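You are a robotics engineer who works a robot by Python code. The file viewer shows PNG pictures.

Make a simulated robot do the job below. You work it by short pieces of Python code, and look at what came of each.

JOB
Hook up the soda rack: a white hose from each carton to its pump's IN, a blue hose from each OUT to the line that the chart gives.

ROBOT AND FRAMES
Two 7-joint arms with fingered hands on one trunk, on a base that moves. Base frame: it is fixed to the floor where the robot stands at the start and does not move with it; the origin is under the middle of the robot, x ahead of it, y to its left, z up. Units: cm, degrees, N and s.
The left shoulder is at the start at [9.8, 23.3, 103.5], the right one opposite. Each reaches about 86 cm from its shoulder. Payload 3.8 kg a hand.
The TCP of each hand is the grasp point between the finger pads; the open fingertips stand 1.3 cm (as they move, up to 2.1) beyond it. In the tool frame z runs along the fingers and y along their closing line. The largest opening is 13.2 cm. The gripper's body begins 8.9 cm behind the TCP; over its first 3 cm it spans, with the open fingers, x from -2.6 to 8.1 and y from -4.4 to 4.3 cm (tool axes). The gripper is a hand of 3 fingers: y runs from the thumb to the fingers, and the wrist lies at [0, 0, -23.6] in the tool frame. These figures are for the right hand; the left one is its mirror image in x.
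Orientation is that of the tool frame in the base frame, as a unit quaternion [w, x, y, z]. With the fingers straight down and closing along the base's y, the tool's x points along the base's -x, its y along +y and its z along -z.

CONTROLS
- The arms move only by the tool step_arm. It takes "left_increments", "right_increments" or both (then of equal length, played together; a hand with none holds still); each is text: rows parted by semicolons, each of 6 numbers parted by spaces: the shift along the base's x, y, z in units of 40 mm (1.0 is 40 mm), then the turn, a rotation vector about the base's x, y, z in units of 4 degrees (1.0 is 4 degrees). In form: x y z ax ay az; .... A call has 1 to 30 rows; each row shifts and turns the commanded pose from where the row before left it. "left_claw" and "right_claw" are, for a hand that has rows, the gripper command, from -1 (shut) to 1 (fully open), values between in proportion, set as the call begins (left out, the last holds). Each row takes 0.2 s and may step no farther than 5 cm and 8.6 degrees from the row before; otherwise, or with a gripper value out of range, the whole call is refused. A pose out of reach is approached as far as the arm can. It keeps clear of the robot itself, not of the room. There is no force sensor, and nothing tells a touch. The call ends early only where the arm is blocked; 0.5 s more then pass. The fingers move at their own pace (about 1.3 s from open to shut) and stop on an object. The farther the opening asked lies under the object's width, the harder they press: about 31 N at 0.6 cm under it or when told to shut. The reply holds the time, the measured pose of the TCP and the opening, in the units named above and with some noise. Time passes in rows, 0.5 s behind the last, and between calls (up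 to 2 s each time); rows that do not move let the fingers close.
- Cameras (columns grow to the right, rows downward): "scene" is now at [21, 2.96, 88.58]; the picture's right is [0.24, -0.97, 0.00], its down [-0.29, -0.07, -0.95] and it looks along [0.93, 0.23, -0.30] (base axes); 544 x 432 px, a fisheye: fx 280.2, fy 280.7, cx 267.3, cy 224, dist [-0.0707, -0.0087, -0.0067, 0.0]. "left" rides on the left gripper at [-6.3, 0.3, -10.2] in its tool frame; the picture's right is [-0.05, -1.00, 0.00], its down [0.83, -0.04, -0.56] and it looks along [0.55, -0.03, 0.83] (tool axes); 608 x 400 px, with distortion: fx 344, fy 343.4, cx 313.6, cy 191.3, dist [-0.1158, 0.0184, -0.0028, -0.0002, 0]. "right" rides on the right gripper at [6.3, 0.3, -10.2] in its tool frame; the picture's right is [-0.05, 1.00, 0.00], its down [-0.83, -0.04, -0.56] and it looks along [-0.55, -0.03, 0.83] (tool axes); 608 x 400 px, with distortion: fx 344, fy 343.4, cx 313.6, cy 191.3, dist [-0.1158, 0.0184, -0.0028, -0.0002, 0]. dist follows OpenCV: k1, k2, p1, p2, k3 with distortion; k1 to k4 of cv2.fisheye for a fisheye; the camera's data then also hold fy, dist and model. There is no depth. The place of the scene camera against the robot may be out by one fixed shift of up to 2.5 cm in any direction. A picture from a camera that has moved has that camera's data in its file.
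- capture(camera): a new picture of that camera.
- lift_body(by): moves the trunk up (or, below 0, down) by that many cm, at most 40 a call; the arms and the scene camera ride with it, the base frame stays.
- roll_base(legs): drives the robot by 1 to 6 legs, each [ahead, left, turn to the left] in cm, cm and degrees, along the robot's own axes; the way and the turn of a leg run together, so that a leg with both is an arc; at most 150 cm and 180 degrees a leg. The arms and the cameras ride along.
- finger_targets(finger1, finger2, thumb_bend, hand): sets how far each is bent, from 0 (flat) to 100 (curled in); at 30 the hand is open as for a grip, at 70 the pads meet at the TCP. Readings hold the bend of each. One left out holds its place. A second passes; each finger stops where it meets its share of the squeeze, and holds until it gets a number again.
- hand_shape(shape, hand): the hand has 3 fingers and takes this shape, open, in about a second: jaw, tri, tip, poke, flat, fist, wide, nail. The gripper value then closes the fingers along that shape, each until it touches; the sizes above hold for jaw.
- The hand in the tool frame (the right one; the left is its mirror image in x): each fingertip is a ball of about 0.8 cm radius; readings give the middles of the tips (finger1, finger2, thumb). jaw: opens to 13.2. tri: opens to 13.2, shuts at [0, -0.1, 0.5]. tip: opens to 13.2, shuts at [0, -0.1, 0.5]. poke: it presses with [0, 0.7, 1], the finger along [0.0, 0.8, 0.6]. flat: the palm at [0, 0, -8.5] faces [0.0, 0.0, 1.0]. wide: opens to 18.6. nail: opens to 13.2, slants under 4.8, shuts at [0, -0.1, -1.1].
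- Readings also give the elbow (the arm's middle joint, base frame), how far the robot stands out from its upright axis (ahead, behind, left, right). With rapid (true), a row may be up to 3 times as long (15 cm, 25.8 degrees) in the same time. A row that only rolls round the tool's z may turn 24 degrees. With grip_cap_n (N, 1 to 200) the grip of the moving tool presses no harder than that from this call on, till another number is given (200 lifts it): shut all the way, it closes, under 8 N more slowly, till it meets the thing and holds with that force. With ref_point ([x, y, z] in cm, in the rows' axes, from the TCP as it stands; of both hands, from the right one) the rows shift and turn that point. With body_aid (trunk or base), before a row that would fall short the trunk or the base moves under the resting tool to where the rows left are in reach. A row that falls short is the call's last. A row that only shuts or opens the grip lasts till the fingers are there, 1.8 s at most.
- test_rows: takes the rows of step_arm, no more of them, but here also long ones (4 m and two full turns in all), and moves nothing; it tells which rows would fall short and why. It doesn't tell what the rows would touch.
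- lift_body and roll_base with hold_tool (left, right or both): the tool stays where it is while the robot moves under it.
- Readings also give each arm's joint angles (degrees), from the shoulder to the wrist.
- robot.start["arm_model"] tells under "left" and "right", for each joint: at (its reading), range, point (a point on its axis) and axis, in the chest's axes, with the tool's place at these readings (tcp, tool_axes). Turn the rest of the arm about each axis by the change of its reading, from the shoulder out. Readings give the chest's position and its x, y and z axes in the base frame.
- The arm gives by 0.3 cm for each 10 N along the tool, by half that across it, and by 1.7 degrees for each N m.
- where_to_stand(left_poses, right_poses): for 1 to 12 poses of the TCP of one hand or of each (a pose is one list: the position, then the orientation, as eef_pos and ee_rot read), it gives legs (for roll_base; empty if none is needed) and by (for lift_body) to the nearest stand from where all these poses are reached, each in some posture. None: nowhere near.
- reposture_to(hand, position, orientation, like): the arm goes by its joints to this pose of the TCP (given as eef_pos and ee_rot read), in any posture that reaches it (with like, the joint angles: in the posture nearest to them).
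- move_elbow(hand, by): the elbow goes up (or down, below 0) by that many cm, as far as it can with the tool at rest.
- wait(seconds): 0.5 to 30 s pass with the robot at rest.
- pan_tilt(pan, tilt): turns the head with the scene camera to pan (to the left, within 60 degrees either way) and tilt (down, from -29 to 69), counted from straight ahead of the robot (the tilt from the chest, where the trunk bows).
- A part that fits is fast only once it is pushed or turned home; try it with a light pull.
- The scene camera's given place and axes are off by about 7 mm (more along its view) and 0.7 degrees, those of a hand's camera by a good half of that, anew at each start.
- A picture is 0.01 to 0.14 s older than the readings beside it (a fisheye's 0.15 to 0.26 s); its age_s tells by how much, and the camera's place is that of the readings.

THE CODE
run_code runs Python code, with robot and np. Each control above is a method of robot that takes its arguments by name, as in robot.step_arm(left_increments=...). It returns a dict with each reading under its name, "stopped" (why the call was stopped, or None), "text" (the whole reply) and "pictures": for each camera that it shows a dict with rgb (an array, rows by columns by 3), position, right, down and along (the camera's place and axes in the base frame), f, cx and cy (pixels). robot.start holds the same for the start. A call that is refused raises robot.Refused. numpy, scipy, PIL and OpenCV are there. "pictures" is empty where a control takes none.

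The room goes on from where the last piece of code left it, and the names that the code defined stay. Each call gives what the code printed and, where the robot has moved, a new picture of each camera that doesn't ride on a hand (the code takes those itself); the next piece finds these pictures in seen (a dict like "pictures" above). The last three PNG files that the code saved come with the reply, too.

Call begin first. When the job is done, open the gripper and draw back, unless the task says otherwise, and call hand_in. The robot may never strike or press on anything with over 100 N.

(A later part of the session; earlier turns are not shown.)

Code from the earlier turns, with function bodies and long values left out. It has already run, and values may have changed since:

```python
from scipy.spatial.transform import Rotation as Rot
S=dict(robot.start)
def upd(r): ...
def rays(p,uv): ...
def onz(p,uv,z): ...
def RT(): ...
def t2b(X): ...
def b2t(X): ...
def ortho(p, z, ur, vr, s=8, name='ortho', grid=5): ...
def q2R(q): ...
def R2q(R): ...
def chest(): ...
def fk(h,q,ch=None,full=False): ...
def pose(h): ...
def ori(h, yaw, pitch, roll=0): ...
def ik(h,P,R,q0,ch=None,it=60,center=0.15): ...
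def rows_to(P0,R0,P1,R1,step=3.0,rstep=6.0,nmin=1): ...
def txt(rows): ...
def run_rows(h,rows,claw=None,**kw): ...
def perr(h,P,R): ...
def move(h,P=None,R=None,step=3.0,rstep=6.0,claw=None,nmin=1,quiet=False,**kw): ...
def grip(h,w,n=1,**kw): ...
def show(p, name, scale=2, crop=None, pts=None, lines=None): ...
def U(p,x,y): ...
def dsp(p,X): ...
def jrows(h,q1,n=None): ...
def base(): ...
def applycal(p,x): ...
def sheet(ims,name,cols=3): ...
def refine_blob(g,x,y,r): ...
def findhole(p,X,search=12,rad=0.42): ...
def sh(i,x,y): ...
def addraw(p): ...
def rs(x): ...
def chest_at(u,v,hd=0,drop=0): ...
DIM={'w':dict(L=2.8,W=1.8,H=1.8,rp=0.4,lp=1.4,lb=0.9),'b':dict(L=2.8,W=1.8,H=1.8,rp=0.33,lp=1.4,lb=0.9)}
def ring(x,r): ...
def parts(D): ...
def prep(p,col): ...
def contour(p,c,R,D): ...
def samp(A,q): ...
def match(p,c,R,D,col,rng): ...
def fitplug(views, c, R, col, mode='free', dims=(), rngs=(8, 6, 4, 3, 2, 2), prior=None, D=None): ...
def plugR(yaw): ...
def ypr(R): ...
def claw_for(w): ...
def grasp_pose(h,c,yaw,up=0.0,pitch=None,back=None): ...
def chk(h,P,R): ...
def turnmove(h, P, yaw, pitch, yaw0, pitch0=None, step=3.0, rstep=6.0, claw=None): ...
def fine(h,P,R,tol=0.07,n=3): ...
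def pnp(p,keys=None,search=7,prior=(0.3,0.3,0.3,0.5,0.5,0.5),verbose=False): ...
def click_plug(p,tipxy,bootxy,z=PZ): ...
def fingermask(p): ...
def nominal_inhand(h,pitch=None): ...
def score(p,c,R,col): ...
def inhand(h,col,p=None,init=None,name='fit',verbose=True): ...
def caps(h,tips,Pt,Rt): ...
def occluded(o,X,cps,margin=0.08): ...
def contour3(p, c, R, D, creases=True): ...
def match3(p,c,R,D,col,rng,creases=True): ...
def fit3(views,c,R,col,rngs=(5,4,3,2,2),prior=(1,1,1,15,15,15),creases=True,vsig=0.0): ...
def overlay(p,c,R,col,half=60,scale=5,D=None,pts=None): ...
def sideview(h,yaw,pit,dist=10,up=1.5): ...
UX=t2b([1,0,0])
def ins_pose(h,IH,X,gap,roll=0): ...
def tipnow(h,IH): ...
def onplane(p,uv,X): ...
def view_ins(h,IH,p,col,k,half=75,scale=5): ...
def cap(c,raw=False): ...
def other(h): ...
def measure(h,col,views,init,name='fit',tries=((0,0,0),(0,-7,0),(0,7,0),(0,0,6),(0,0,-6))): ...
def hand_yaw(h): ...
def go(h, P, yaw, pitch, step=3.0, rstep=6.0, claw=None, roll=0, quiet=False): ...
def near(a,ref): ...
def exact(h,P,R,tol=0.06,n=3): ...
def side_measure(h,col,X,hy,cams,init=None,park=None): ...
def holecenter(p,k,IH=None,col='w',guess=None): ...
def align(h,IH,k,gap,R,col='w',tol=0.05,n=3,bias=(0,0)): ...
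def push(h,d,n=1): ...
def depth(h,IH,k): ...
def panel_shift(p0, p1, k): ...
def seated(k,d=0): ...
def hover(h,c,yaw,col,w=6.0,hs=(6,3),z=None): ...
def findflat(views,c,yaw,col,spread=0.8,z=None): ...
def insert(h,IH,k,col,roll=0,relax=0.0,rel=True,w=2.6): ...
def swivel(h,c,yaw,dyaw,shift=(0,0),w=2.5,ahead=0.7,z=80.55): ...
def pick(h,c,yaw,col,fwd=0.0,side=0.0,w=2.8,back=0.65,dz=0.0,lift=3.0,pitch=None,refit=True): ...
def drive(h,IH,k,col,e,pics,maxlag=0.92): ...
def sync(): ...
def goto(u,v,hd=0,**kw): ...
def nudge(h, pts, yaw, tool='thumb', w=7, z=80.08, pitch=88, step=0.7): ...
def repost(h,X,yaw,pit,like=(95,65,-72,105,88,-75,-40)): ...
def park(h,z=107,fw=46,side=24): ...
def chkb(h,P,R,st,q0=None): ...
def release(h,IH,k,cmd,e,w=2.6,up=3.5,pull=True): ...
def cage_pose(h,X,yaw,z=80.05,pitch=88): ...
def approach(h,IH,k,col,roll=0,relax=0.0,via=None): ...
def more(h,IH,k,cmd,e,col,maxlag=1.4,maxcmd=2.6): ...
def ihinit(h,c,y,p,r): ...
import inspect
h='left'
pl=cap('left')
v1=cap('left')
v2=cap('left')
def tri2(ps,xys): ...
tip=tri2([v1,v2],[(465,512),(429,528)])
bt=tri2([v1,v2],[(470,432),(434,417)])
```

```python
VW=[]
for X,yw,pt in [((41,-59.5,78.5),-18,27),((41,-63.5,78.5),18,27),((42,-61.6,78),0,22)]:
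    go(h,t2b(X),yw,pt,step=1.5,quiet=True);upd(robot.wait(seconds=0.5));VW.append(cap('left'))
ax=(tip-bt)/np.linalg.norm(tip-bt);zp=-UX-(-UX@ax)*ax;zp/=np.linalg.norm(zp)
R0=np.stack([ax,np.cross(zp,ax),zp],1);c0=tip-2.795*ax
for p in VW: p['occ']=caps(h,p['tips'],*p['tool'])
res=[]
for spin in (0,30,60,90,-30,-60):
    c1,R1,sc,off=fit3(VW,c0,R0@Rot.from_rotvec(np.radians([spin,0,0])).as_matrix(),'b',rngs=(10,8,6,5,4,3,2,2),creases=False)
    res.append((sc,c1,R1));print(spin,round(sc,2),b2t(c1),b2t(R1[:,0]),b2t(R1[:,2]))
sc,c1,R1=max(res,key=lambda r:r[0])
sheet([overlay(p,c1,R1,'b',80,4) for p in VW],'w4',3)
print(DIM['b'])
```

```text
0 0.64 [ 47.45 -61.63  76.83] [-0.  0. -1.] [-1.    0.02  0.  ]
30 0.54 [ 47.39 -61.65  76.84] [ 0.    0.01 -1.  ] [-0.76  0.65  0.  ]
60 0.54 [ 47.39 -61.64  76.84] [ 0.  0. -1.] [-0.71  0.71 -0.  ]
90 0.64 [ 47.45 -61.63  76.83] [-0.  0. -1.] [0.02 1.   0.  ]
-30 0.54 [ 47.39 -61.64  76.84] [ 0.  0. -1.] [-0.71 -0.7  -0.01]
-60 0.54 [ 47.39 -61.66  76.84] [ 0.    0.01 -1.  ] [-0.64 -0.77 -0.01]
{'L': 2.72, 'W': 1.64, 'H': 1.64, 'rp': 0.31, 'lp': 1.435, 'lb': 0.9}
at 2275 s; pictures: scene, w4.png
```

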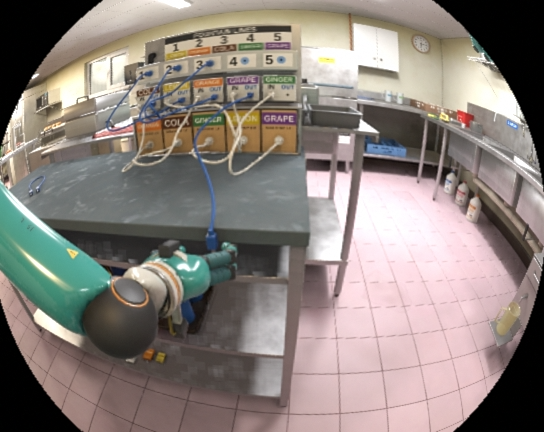

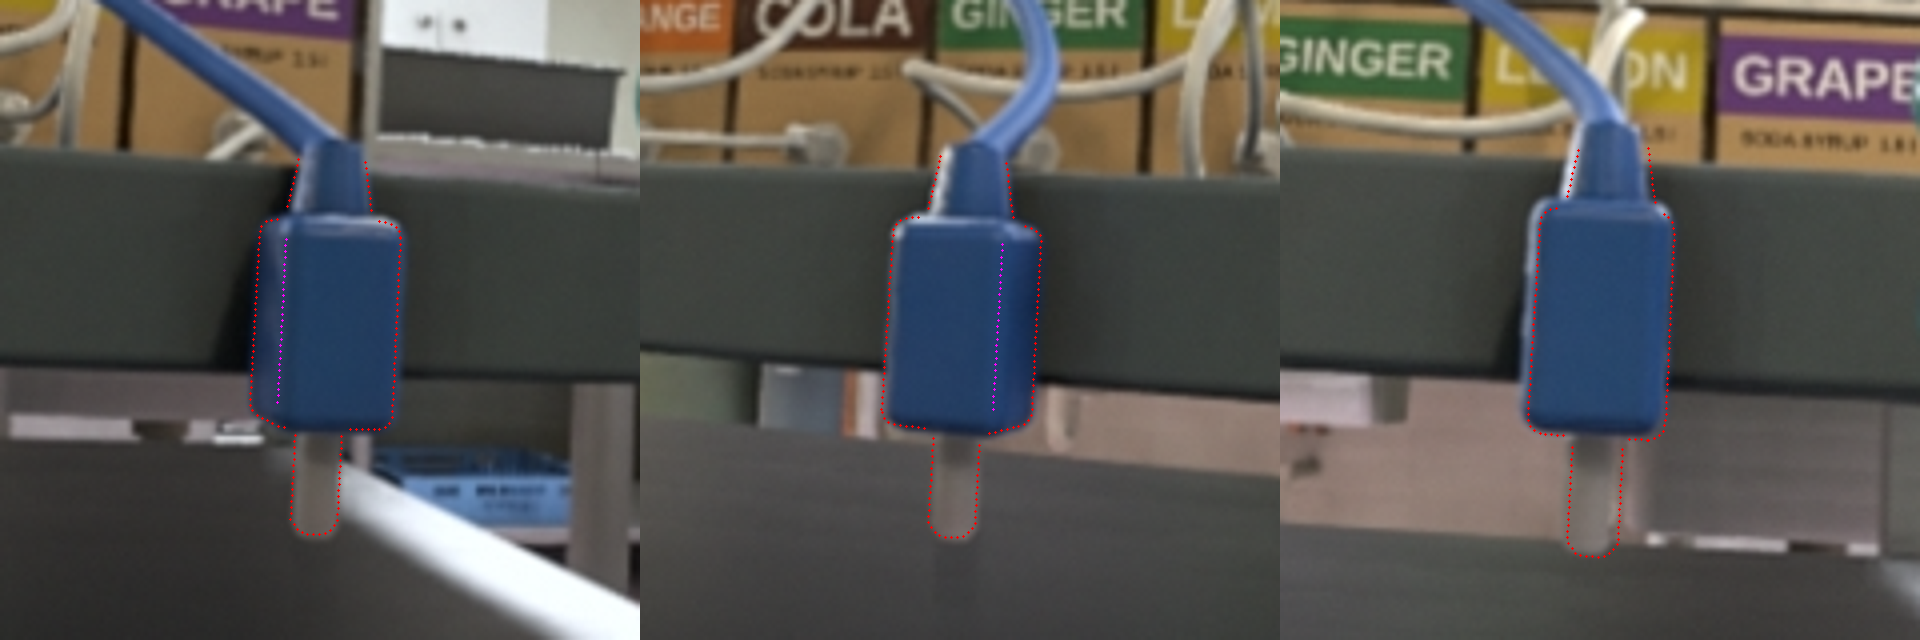

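```python
Rg=ori(h,0,8);G=c1-0.3*UX+np.array([0,0,0.55]);Pg=G-0.48*Rg[:,2]
print(chk(h,Pg,Rg),b2t(Pg))
go(h,Pg-2.5*UX,0,8,step=1.2,claw=claw_for(3.0),quiet=True);grip(h,claw_for(3.0),n=2)
va=cap(h);va['occ']=caps(h,va['tips'],*va['tool'])
c2,R2,sc,_=fit3([va],c1,R1,'b',rngs=(6,4,3,2,2),creases=False,prior=(1,1,1,5,5,5));print(b2t(c2),sc)
move(h,Pg,Rg,step=0.7,quiet=True)
vb=cap(h);vb['occ']=caps(h,vb['tips'],*vb['tool'])
c3,R3,sc,_=fit3([vb],c1,R1,'b',rngs=(6,4,3,2,2),creases=False,prior=(1,1,1,5,5,5));print(b2t(c3),sc,(c3-vb['tool'][0])@vb['tool'][1])
sheet([overlay(va,c2,R2,'b',100,4),overlay(vb,c3,R3,'b',100,4)],'w5',2)
```

```text
(array([ 58.,  32., -91.,  75., -37., -66.,  36.]), 0.0, 49) [ 46.67 -61.63  77.45]
[ 46.98 -61.61  76.79] 0.8323828339446178
[ 47.17 -61.62  76.83] 0.8386138625590894 [-0.57 -0.1   0.86]
at 2278 s; pictures: scene, w5.png
```

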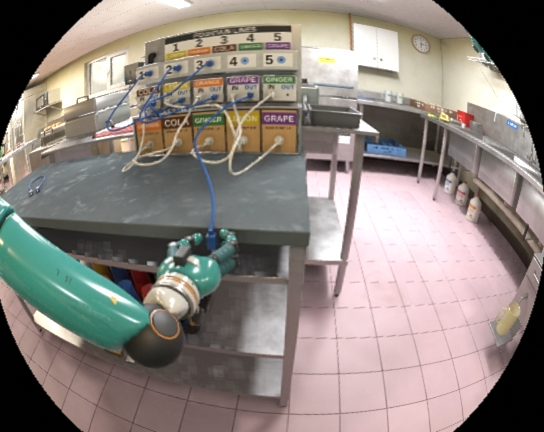

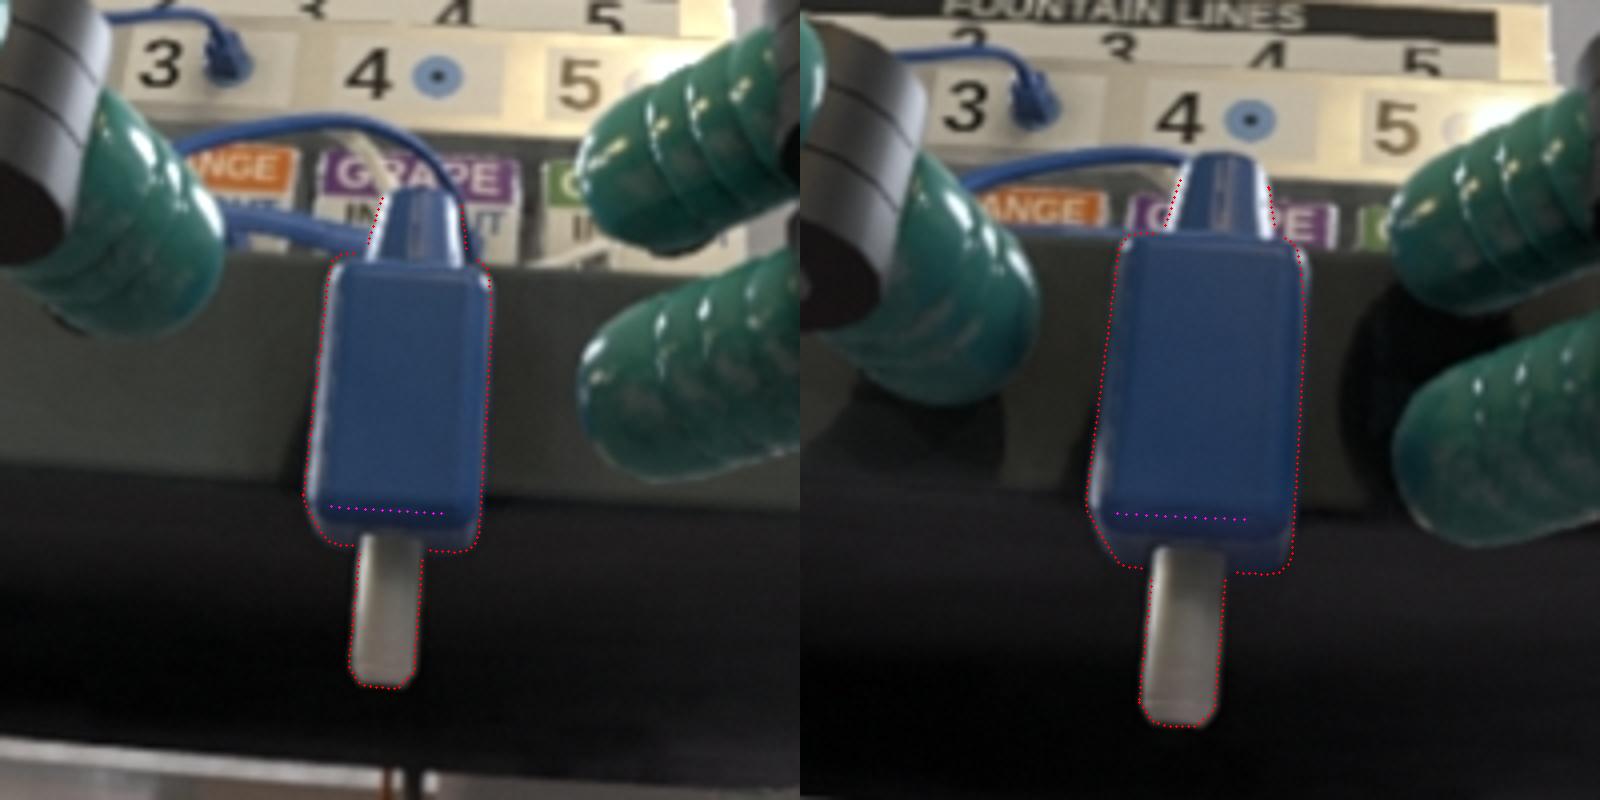

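```python
grip(h,-1,grip_cap_n=200);grip(h,-1,n=4)
va=cap(h);print(S['left_fingertips'],S['left_gripper_width'])
assert S['left_gripper_width']>0.9
go(h,pose(h)[0]+t2b([-0.5,0,1.5]),0,8,step=0.7,quiet=True)
go(h,t2b((46.8,-61.3,84)),0,20,step=1,quiet=True)
vb=cap(h);print(S['left_gripper_width'])
sheet([show(va,None,1.5),show(vb,None,1.5)],'w6',2)
```

```text
[[-1.18, 1.49, 0.49], [1.23, 1.34, 0.33], [0.01, -1.24, 0.28]] 1.15
1.15
at 2283 s; pictures: scene, w6.png
```

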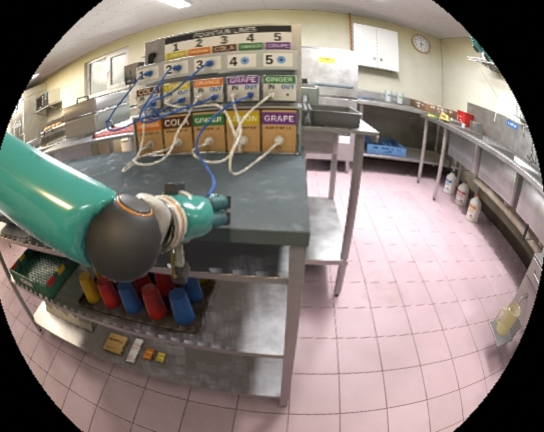

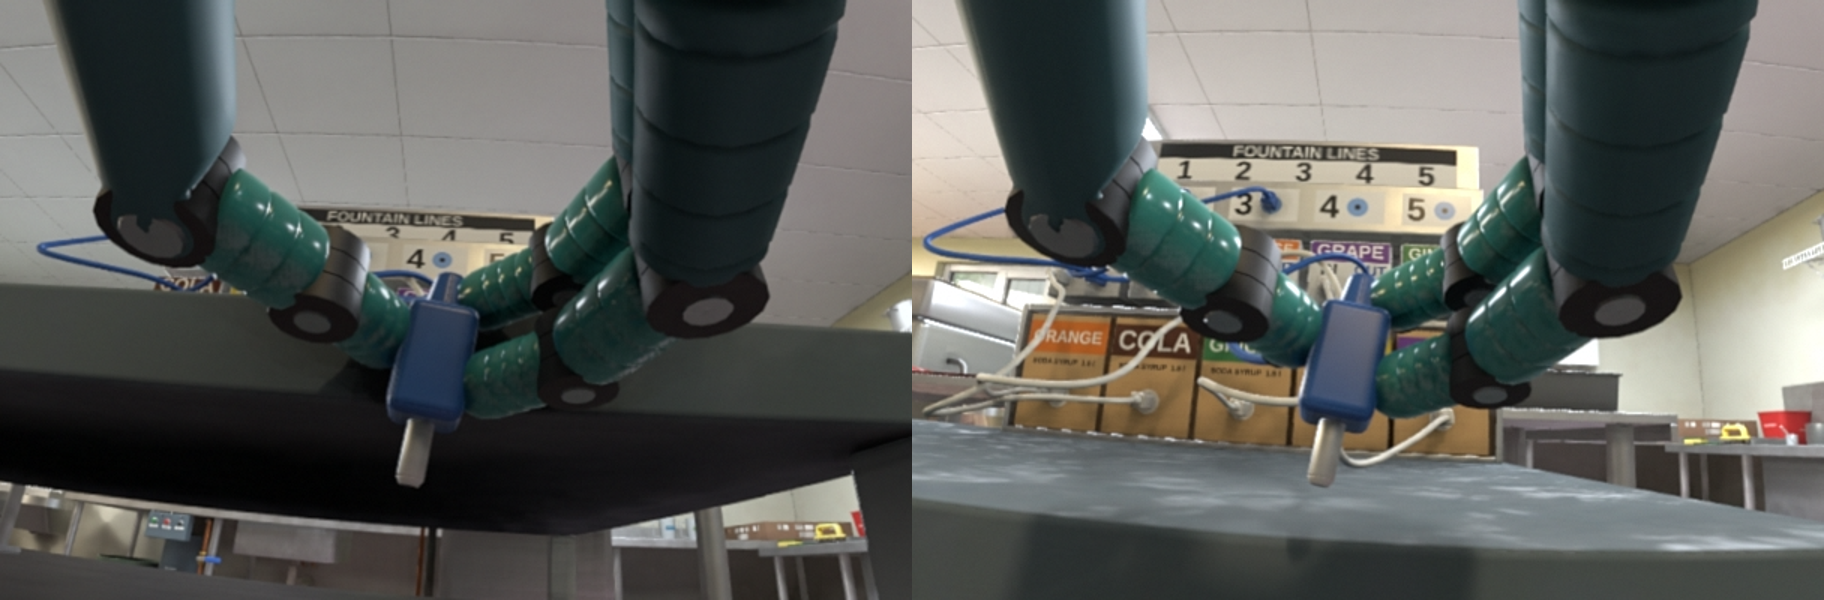

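```python
go(h,t2b((48,-59,88)),0,55,step=1,rstep=4,quiet=False)
goto(-2,-64,0,hold_tool='left')
go(h,t2b((50,-52,87)),-15,78,step=1,rstep=4,quiet=False)
goto(6,-54,0,hold_tool='left')
print(chk(h,t2b((56,-37,81)),ori(h,-40,86)))
go(h,t2b((56,-38,84.5)),-40,86,step=1,rstep=4,quiet=False)
va=cap(h);ps=cap('scene')
sheet([show(va,None,1.5),show(ps,None,1.9)],'w7',2)
```

```text
left at [ 47.88 -59.    87.99] err [-0.12  0.   -0.01] q [94.8, 49.1, -101.8, 88.2, 57.4, -47.4, -10.9]
base [ -2.29 -64.15   0.9 ] None
left at [ 50.1  -52.18  87.03] err [ 0.1  -0.18  0.03] q [98.0, 47.6, -99.5, 92.7, 86.8, -57.3, -38.3]
base [  5.82 -54.87   0.5 ] None
(array([ 86.,  50., -93.,  88.,  88., -62., -74.]), 0.0, 53)
left at [ 55.98 -37.99  84.34] err [-0.02  0.01 -0.16] q [93.5, 50.4, -98.6, 90.1, 93.7, -60.5, -73.0]
at 2298 s; pictures: scene
```

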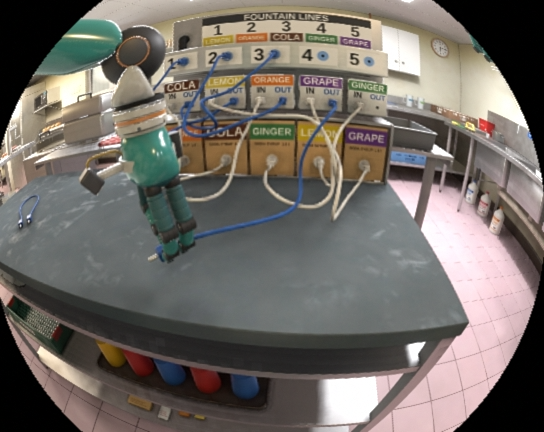

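```python
va['occ']=caps(h,va['tips'],*va['tool'])
Pt,Rt=va['tool']
cin=np.array([-0.57,0.0,0.7]);Rin=Rg.T@R1
c4,R4,sc,_=fit3([va],Pt+Rt@cin,Rt@Rin,'b',rngs=(10,8,6,4,3,2,2),creases=False)
print(b2t(c4),ypr(R4),sc,(c4-Pt)@Rt)
sheet([show(va,None,1.2),overlay(va,c4,R4,'b',100,3)],'w7',2)
show(ps,'w8',2)
```

```text
[ 56.11 -37.99  82.19] [129.77  20.93  96.76] 0.6888370929040017 [-0.14 -0.04  2.29]
at 2298 s; pictures: w7.png, w8.png
```

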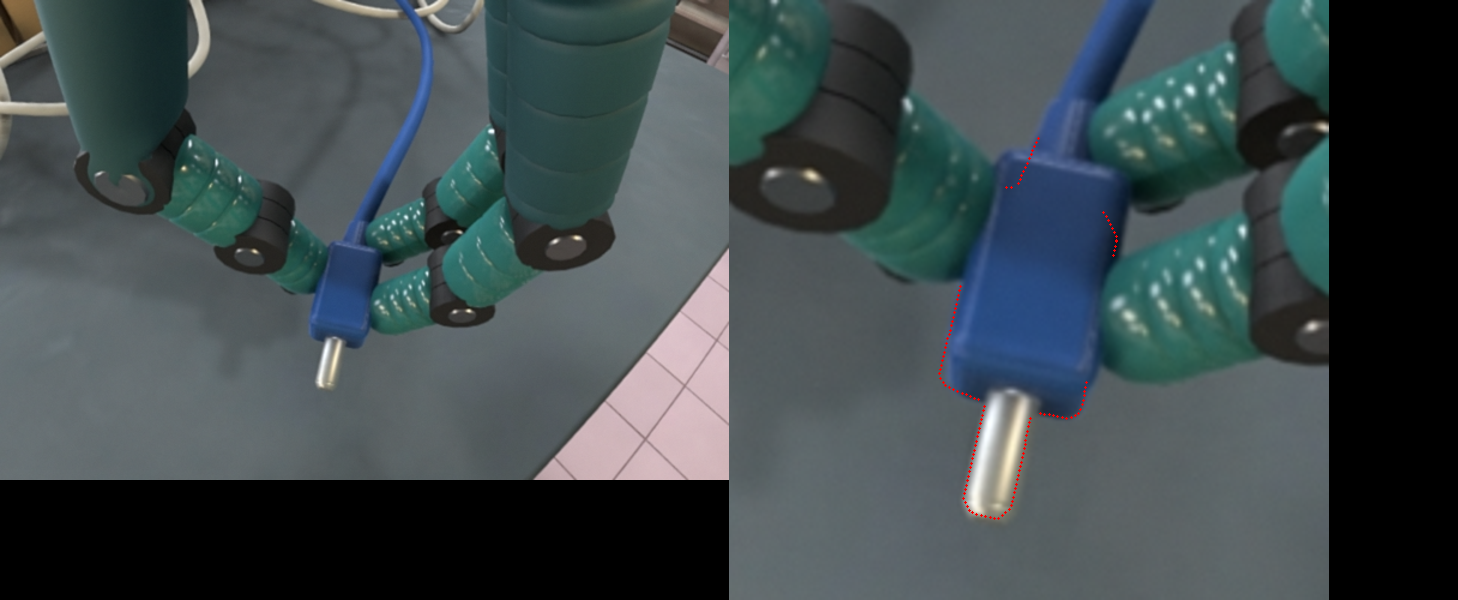

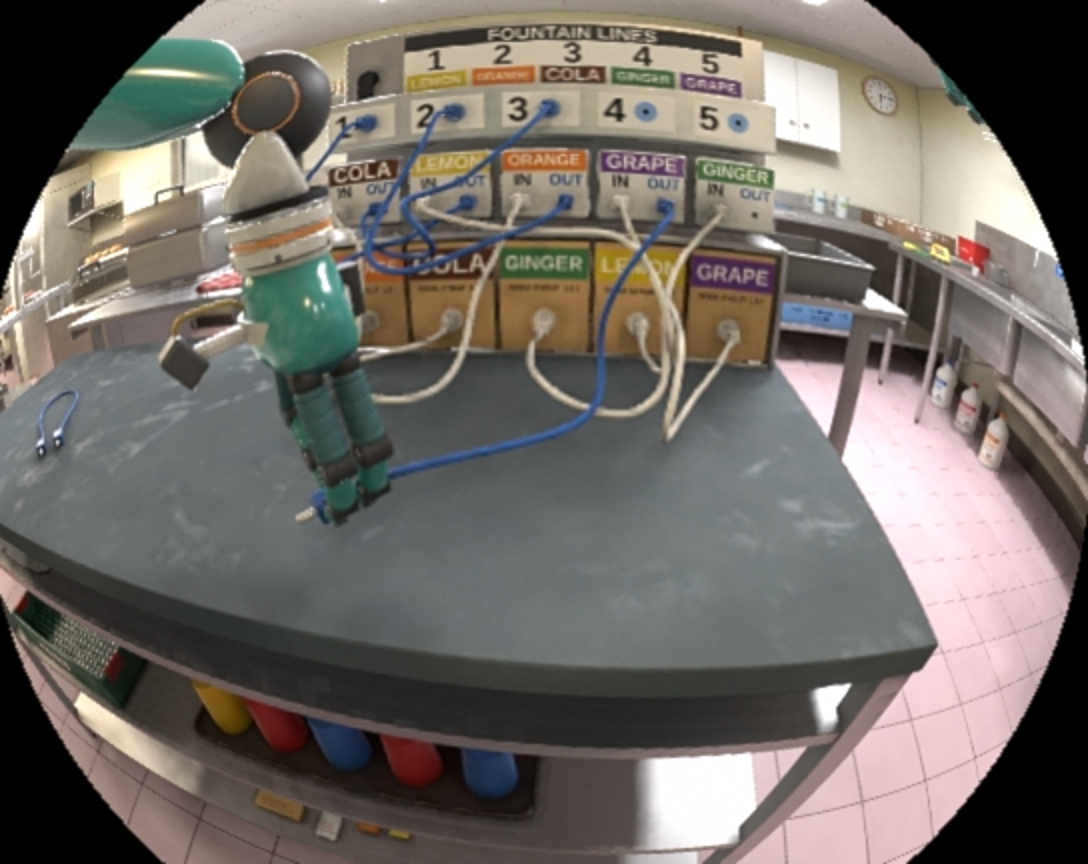

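```python
go(h,t2b((56.5,-35,83)),-45,88,step=1,quiet=True)
go(h,t2b((56.5,-35,81.15)),-45,88,step=0.5,quiet=False)
va=cap(h)
grip(h,claw_for(3.0),n=3)
vb=cap(h)
move(h,pose(h)[0]+[0,0,5],None,step=1,quiet=True)
upd(robot.wait(seconds=1.5))
vc=cap(h)
sheet([show(q,None,1.05) for q in(va,vb,vc)],'w7',3)
```

```text
left at [ 56.55 -35.04  81.04] err [ 0.05 -0.04 -0.11] q [89.7, 49.7, -99.6, 84.7, 94.4, -59.7, -83.3]
at 2305 s; pictures: scene, w7.png
```

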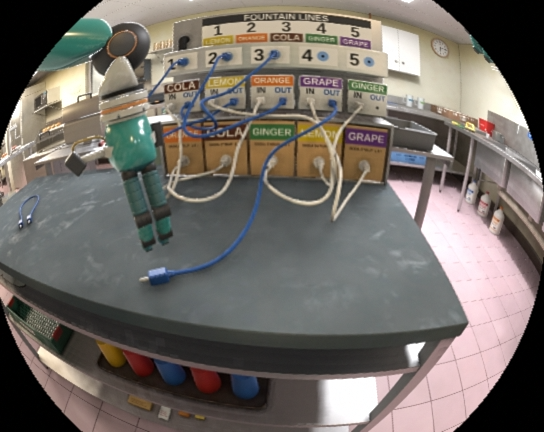

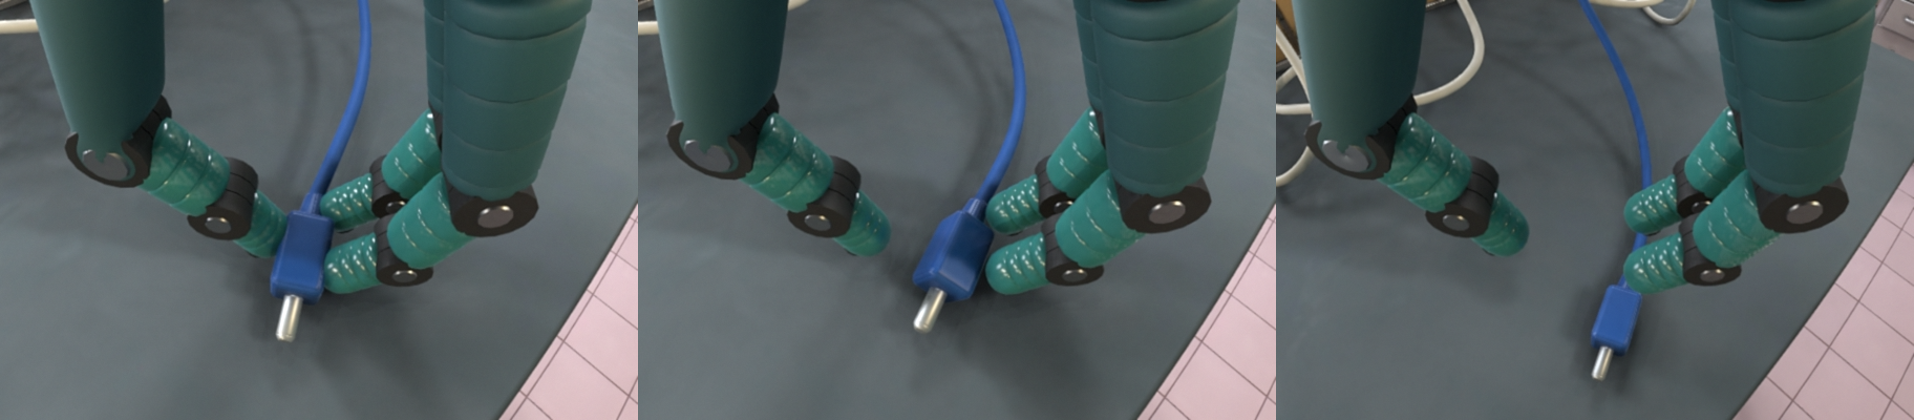

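```python
go(h,t2b((54,-35,100)),-20,75,step=2,quiet=True)
park('left',z=112)
upd(robot.wait(seconds=3))
pa=cap('scene')
goto(10,12,0)
p=cap('scene')
sheet([show(pa,None,1.7),show(p,None,1.7)],'w7',2)
```

```text
base [ 9.65 12.92  0.6 ] None
at 2318 s; pictures: scene, w7.png
```

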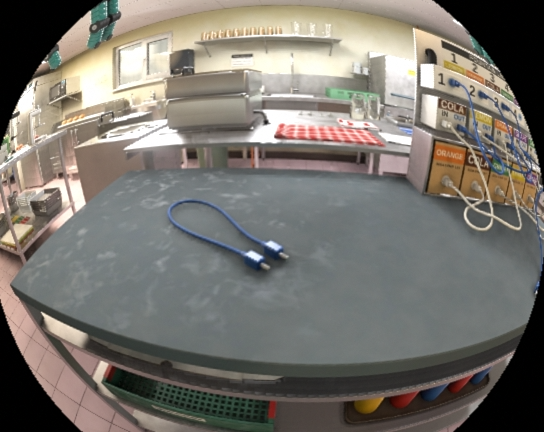

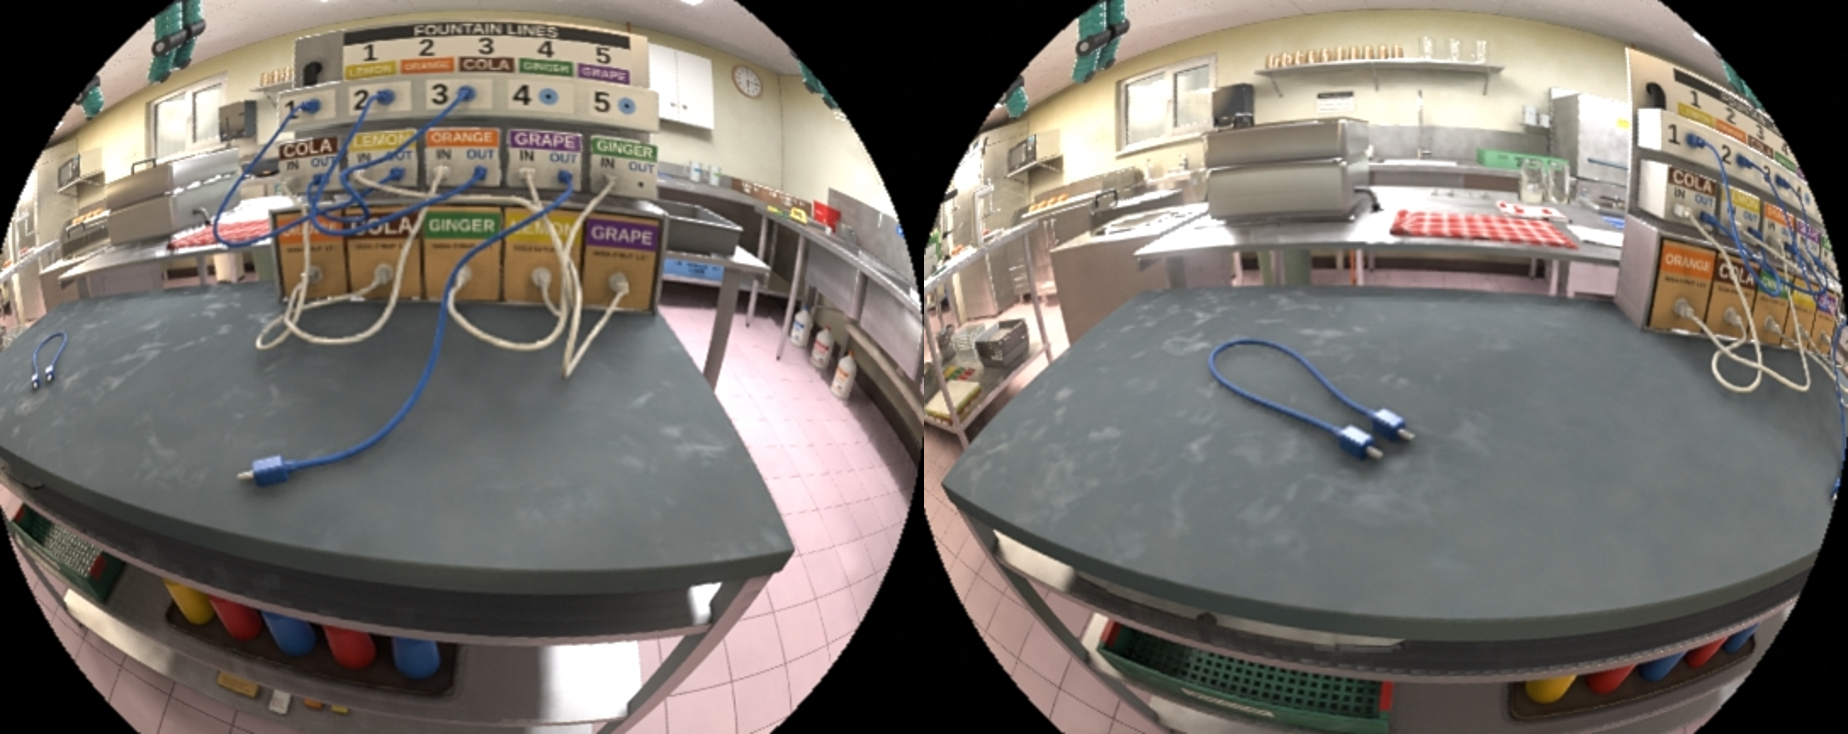

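```python
show(p,None,1.7)
c,yaw=click_plug(p,(458,456),(411,430));cN,yN=click_plug(p,(490,437),(443,413))
go(h,t2b((60,20,98)),-60,75,quiet=True)
go(h,t2b((62,20,92)),yaw,75,quiet=False)
c,Rp,yaw=hover(h,c,yaw,'b')
pl=cap(h)
show(pl,'w8',2)
print(b2t(c),yaw)
```

```text
click [63.18 18.74 80.  ] -126.4 len 5.19
click [65.91 16.38 80.  ] -127.4 len 5.28
left at [61.95 20.15 91.86] err [-0.05  0.15 -0.14] q [92.7, 37.9, -83.0, 68.0, 110.0, -77.7, -171.5]
Traceback (most recent call last):
  File "code234", line 5, in <module>
    c,Rp,yaw=hover(h,c,yaw,'b')
             ~~~~~^^^^^^^^^^^^^
  File "code70", line 19, in hover
    if e>0.3: raise RuntimeError('reach %s %s'%(q,e))
              ^^^^^^^^^^^^^^^^^^^^^^^^^^^^^^^^^^^^^^^
RuntimeError: reach [  82.   30.  -69.   58.   95.  -83. -172.] 0.93
at 2323 s; pictures: scene
```

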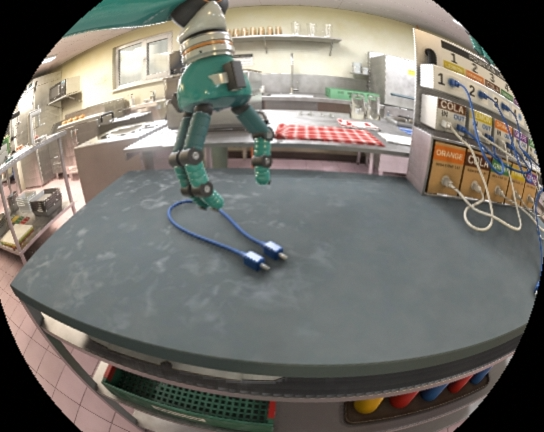

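```python
P,R=grasp_pose(h,c,yaw,0)
q0=S['left_joint angles']
for st in [(15,12,0),(15,18,0),(15,18,-15),(18,22,-15),(15,24,-25),(18,14,-15)]:
    print(st,chkb(h,P,R,st,[85,45,-75,80,90,-80,-150]))
```

```text
(15, 12, 0) (array([  75.,   36.,  -73.,   74.,   92.,  -75., -167.]), 0.0, 5)
(15, 18, 0) (array([  78.,   28.,  -74.,   68.,   91.,  -75., -164.]), 0.0, 8)
(15, 18, -15) (array([  70.,   50.,  -73.,   88.,   91.,  -69., -152.]), 0.0, 20)
(18, 22, -15) (array([  72.,   46.,  -75.,   91.,   88.,  -68., -144.]), 0.0, 28)
(15, 24, -25) (array([  68.,   55.,  -73.,   93.,   89.,  -66., -143.]), 0.0, 29)
(18, 14, -15) (array([  67.,   58.,  -74.,   99.,   90.,  -67., -150.]), 0.0, 22)
at 2323 s; pictures: none, as the robot has not moved
```

```python
park('right',z=116,fw=40)
goto(16,21,-15,hold_tool='left')
c,Rp,yaw=hover(h,c,yaw,'b')
pl=cap(h)
cN,RN=findflat([pl],cN,yN,'b')
show(pl,'w8',2)
print(b2t(c),yaw,b2t(cN),(cN-c)@plugR(yaw))
```

```text
base [ 15.9   20.99 -15.3 ] None
  view [64.03 18.86 80.  ] [-125.89    0.04   -1.92] sc 0.91
  view [64.13 18.65 80.  ] [-125.87    0.07   -1.46] sc 0.89
q [84.2, 49.3, -88.1, 89.6, 101.3, -61.4, -148.7]
  view [66.84 16.19 80.  ] [-130.42    0.12   -0.24] sc 0.70
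[64.08 18.75 80.  ] -125.88310192783656 [66.84 16.19 80.  ] [0.46 3.74 0.  ]
at 2332 s; pictures: scene, fit.png, w8.png
```

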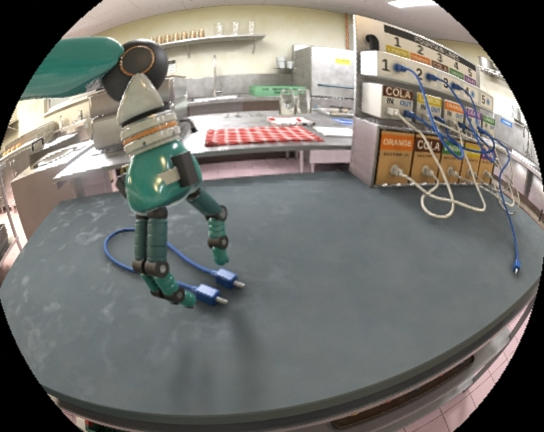

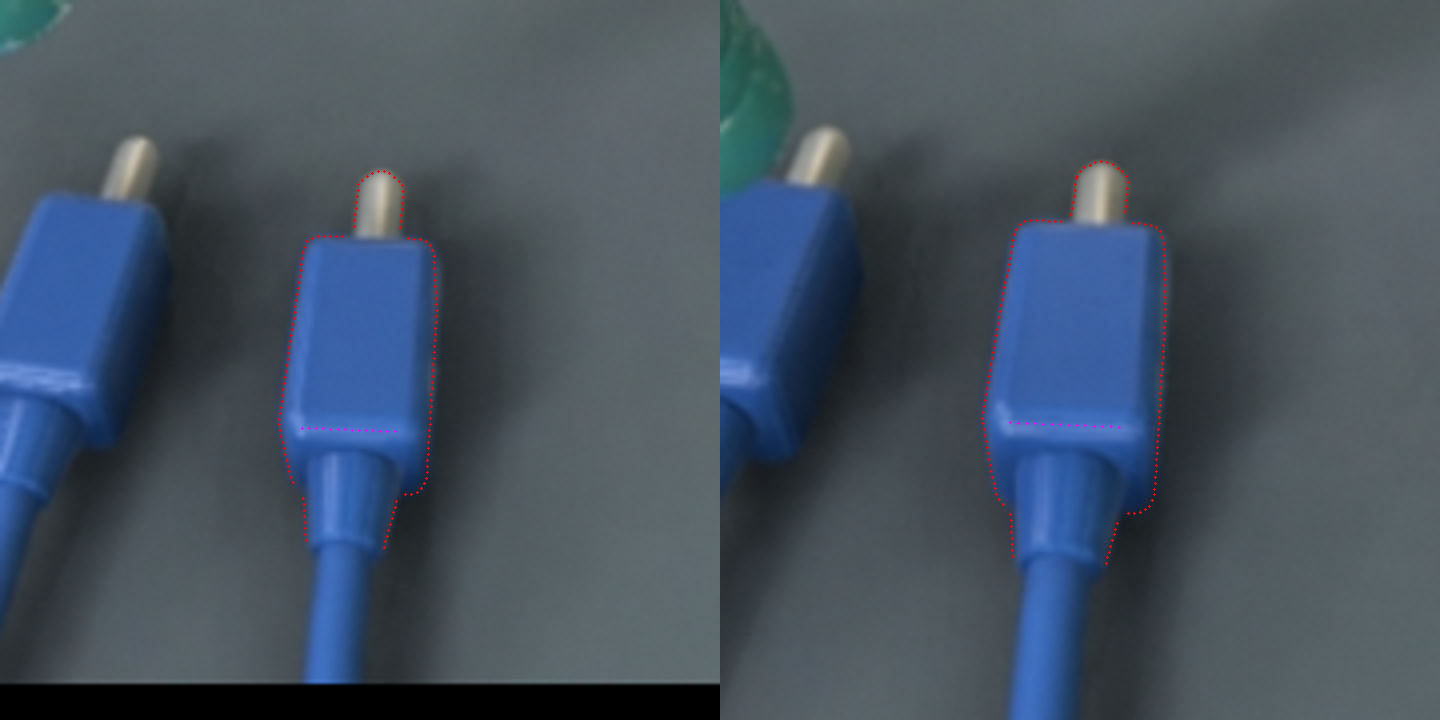

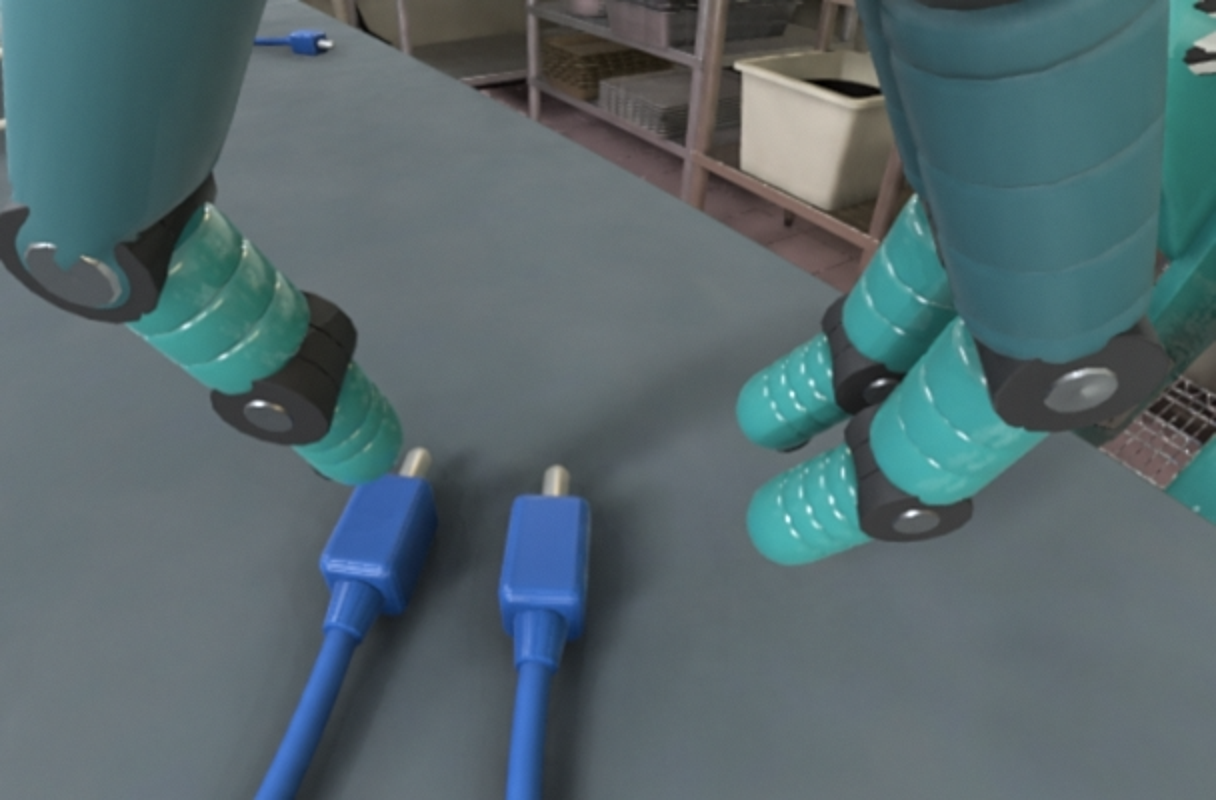

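```python
ax=plugR(yaw)
a=b2t(c+1.85*ax[:,1]+0.1*ax[:,0]);b=b2t(c+4.3*ax[:,1]+0.1*ax[:,0])
nudge(h,[a,b],yaw,w=10)
c,Rp,yaw=hover(h,c,yaw,'b')
pl=cap(h);show(pl,'w8',1.5)
```

```text
view [64.1  18.94 80.  ] [-125.84    0.09   -2.76] sc 0.84
  view [64.11 18.75 80.  ] [-126.09    0.09   -2.8 ] sc 0.86
q [83.7, 49.0, -87.1, 87.9, 101.5, -62.2, -149.7]
at 2341 s; pictures: scene, nudge.png, fit.png, w8.png
```

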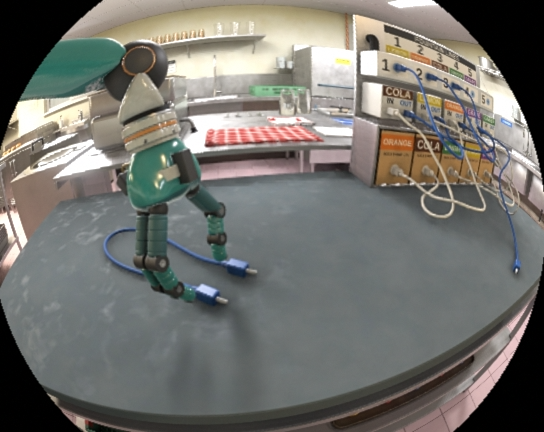

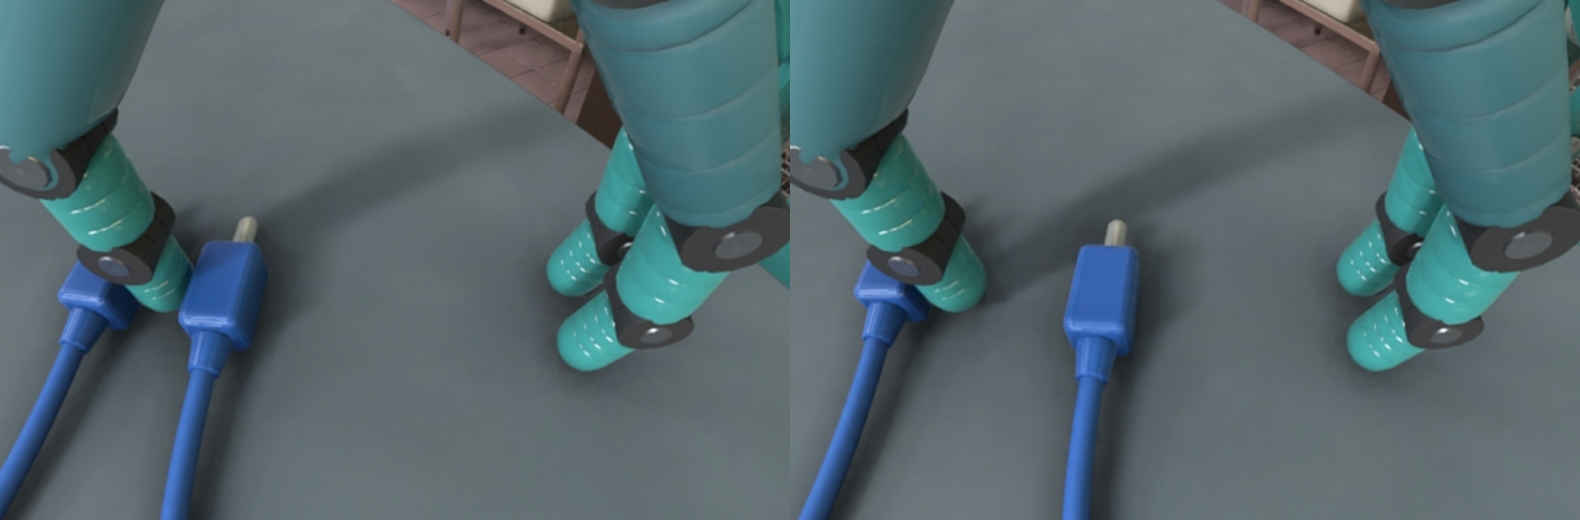

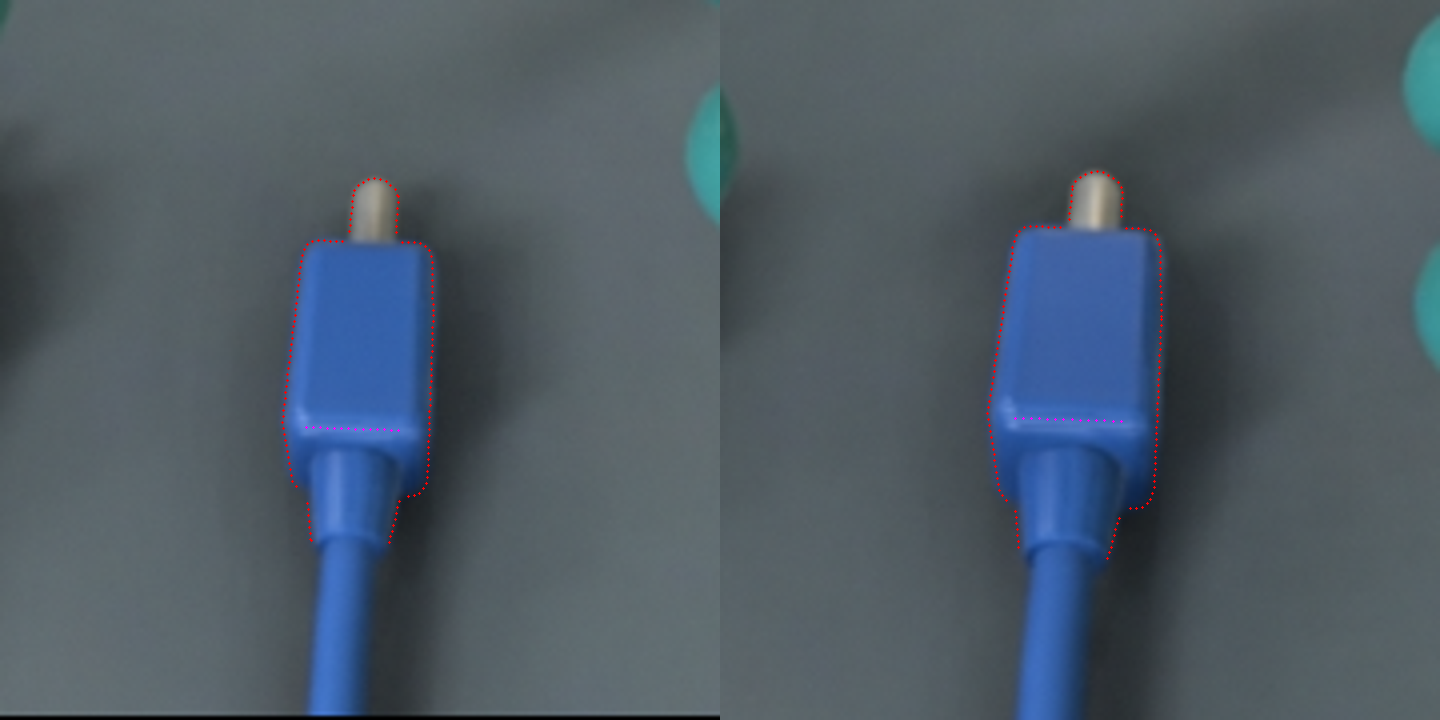

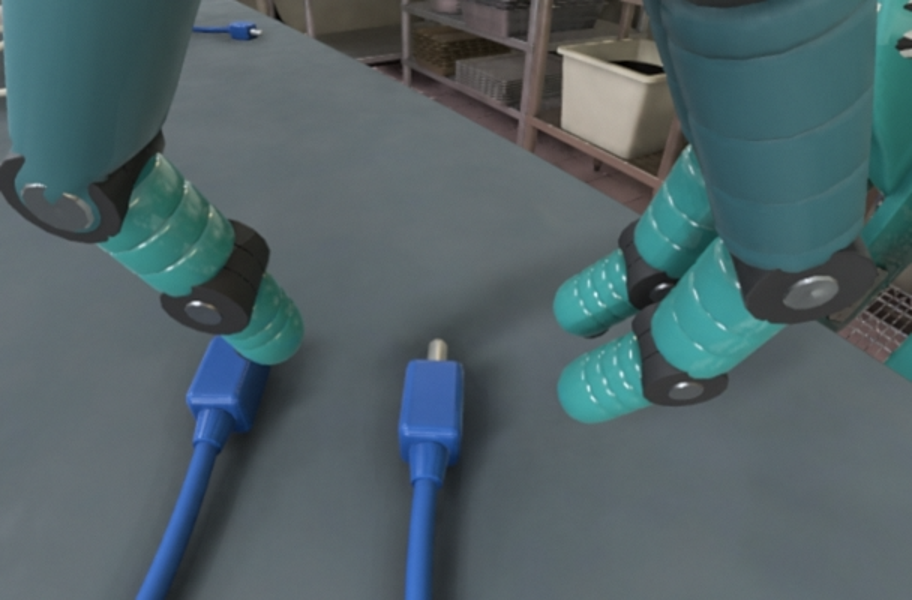

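```python
vs=pick('left',c,yaw,'b')
```

```text
view [64.1  19.03 80.01] [-125.62    1.23    0.93] sc 0.83
  correction (fwd,left,up) [-0.1   0.09  0.01] yaw 0.4
  view [64.15 18.91 79.97] [-125.45    1.23    0.56] sc 0.83
  correction (fwd,left,up) [-0.03 -0.02 -0.03] yaw 0.2
closed [[-1.16, 1.21, 0.28], [1.15, 1.51, 0.51], [0.02, -1.29, 0.36]] 1.38
at 2348 s; pictures: scene, pick.png
```

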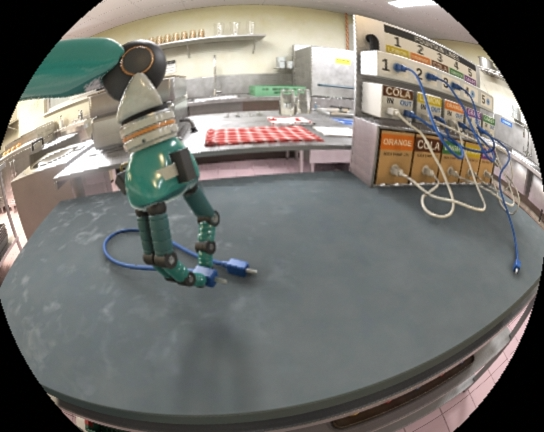

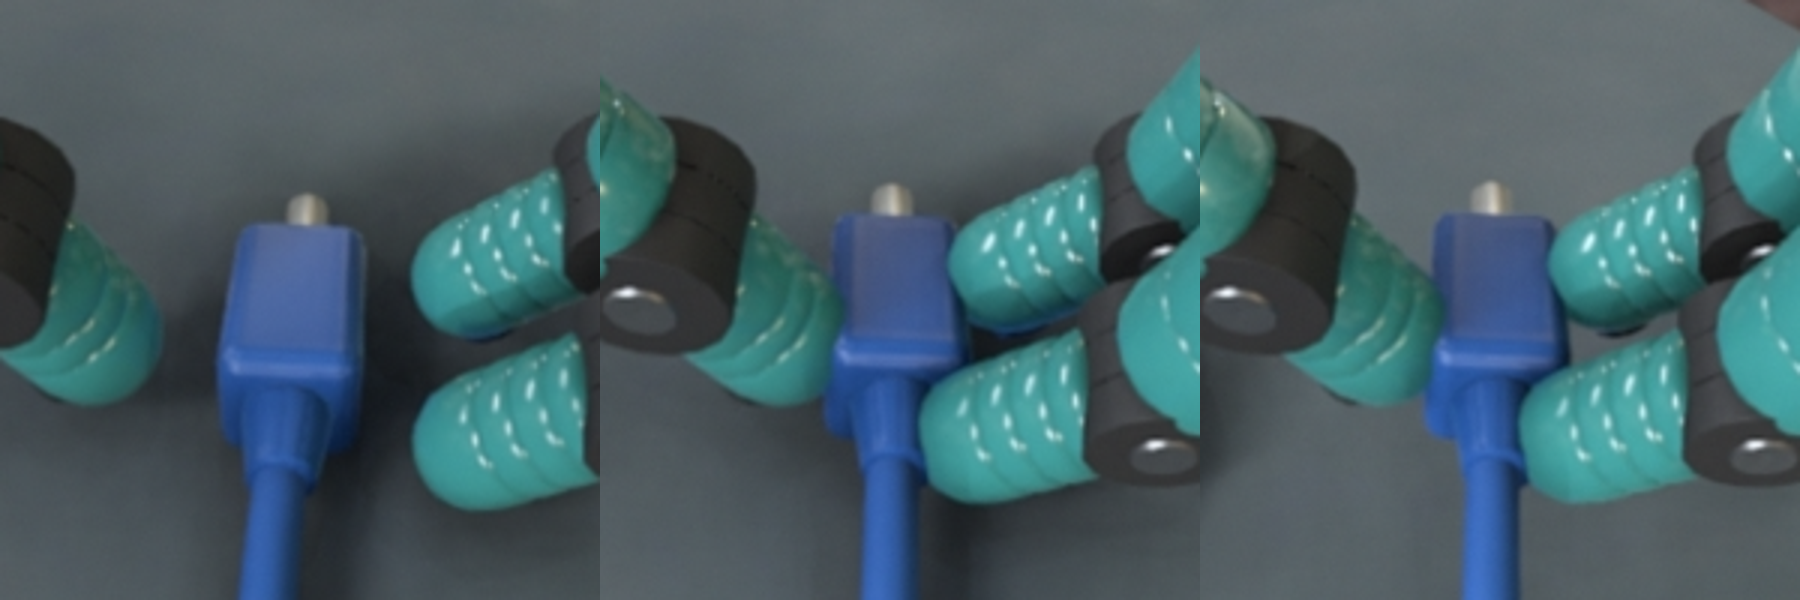

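```python
for X,yw,pt in [((65,21,92),-110,72),((67,23,100),-75,72),((69.7,25,106),-40,75)]:
    go(h,t2b(X),yw,pt,step=1.1,quiet=True)
goto(12,18,-22,hold_tool='left')
park('right',z=110)
IH,views=side_measure('left','b',(69.7,25,106),-25,[(69,52,10,2.2),(77,63,9,3.2)],init=ihinit('left',[0.72,0.08,1.0],6,-2,5))
print(IH[0])
```

```text
base [ 12.44  18.1  -21.9 ] None
  sc 0.80 c [ 0.77 -0.02  1.  ] tip [ 3.47 -0.32  1.64] ypr [ 6.09 -1.62  4.84] off 0.06
  sc 0.80 c [ 0.76 -0.02  1.  ] tip [ 3.47 -0.31  1.64] ypr [ 6.08 -1.71  4.66] off 0.06
  sc 0.80 c [ 0.77 -0.02  0.99] tip [ 3.47 -0.32  1.64] ypr [ 6.11 -1.6   4.82] off 0.06
[ 0.77 -0.02  1.  ]
at 2369 s; pictures: scene, fit.png
```

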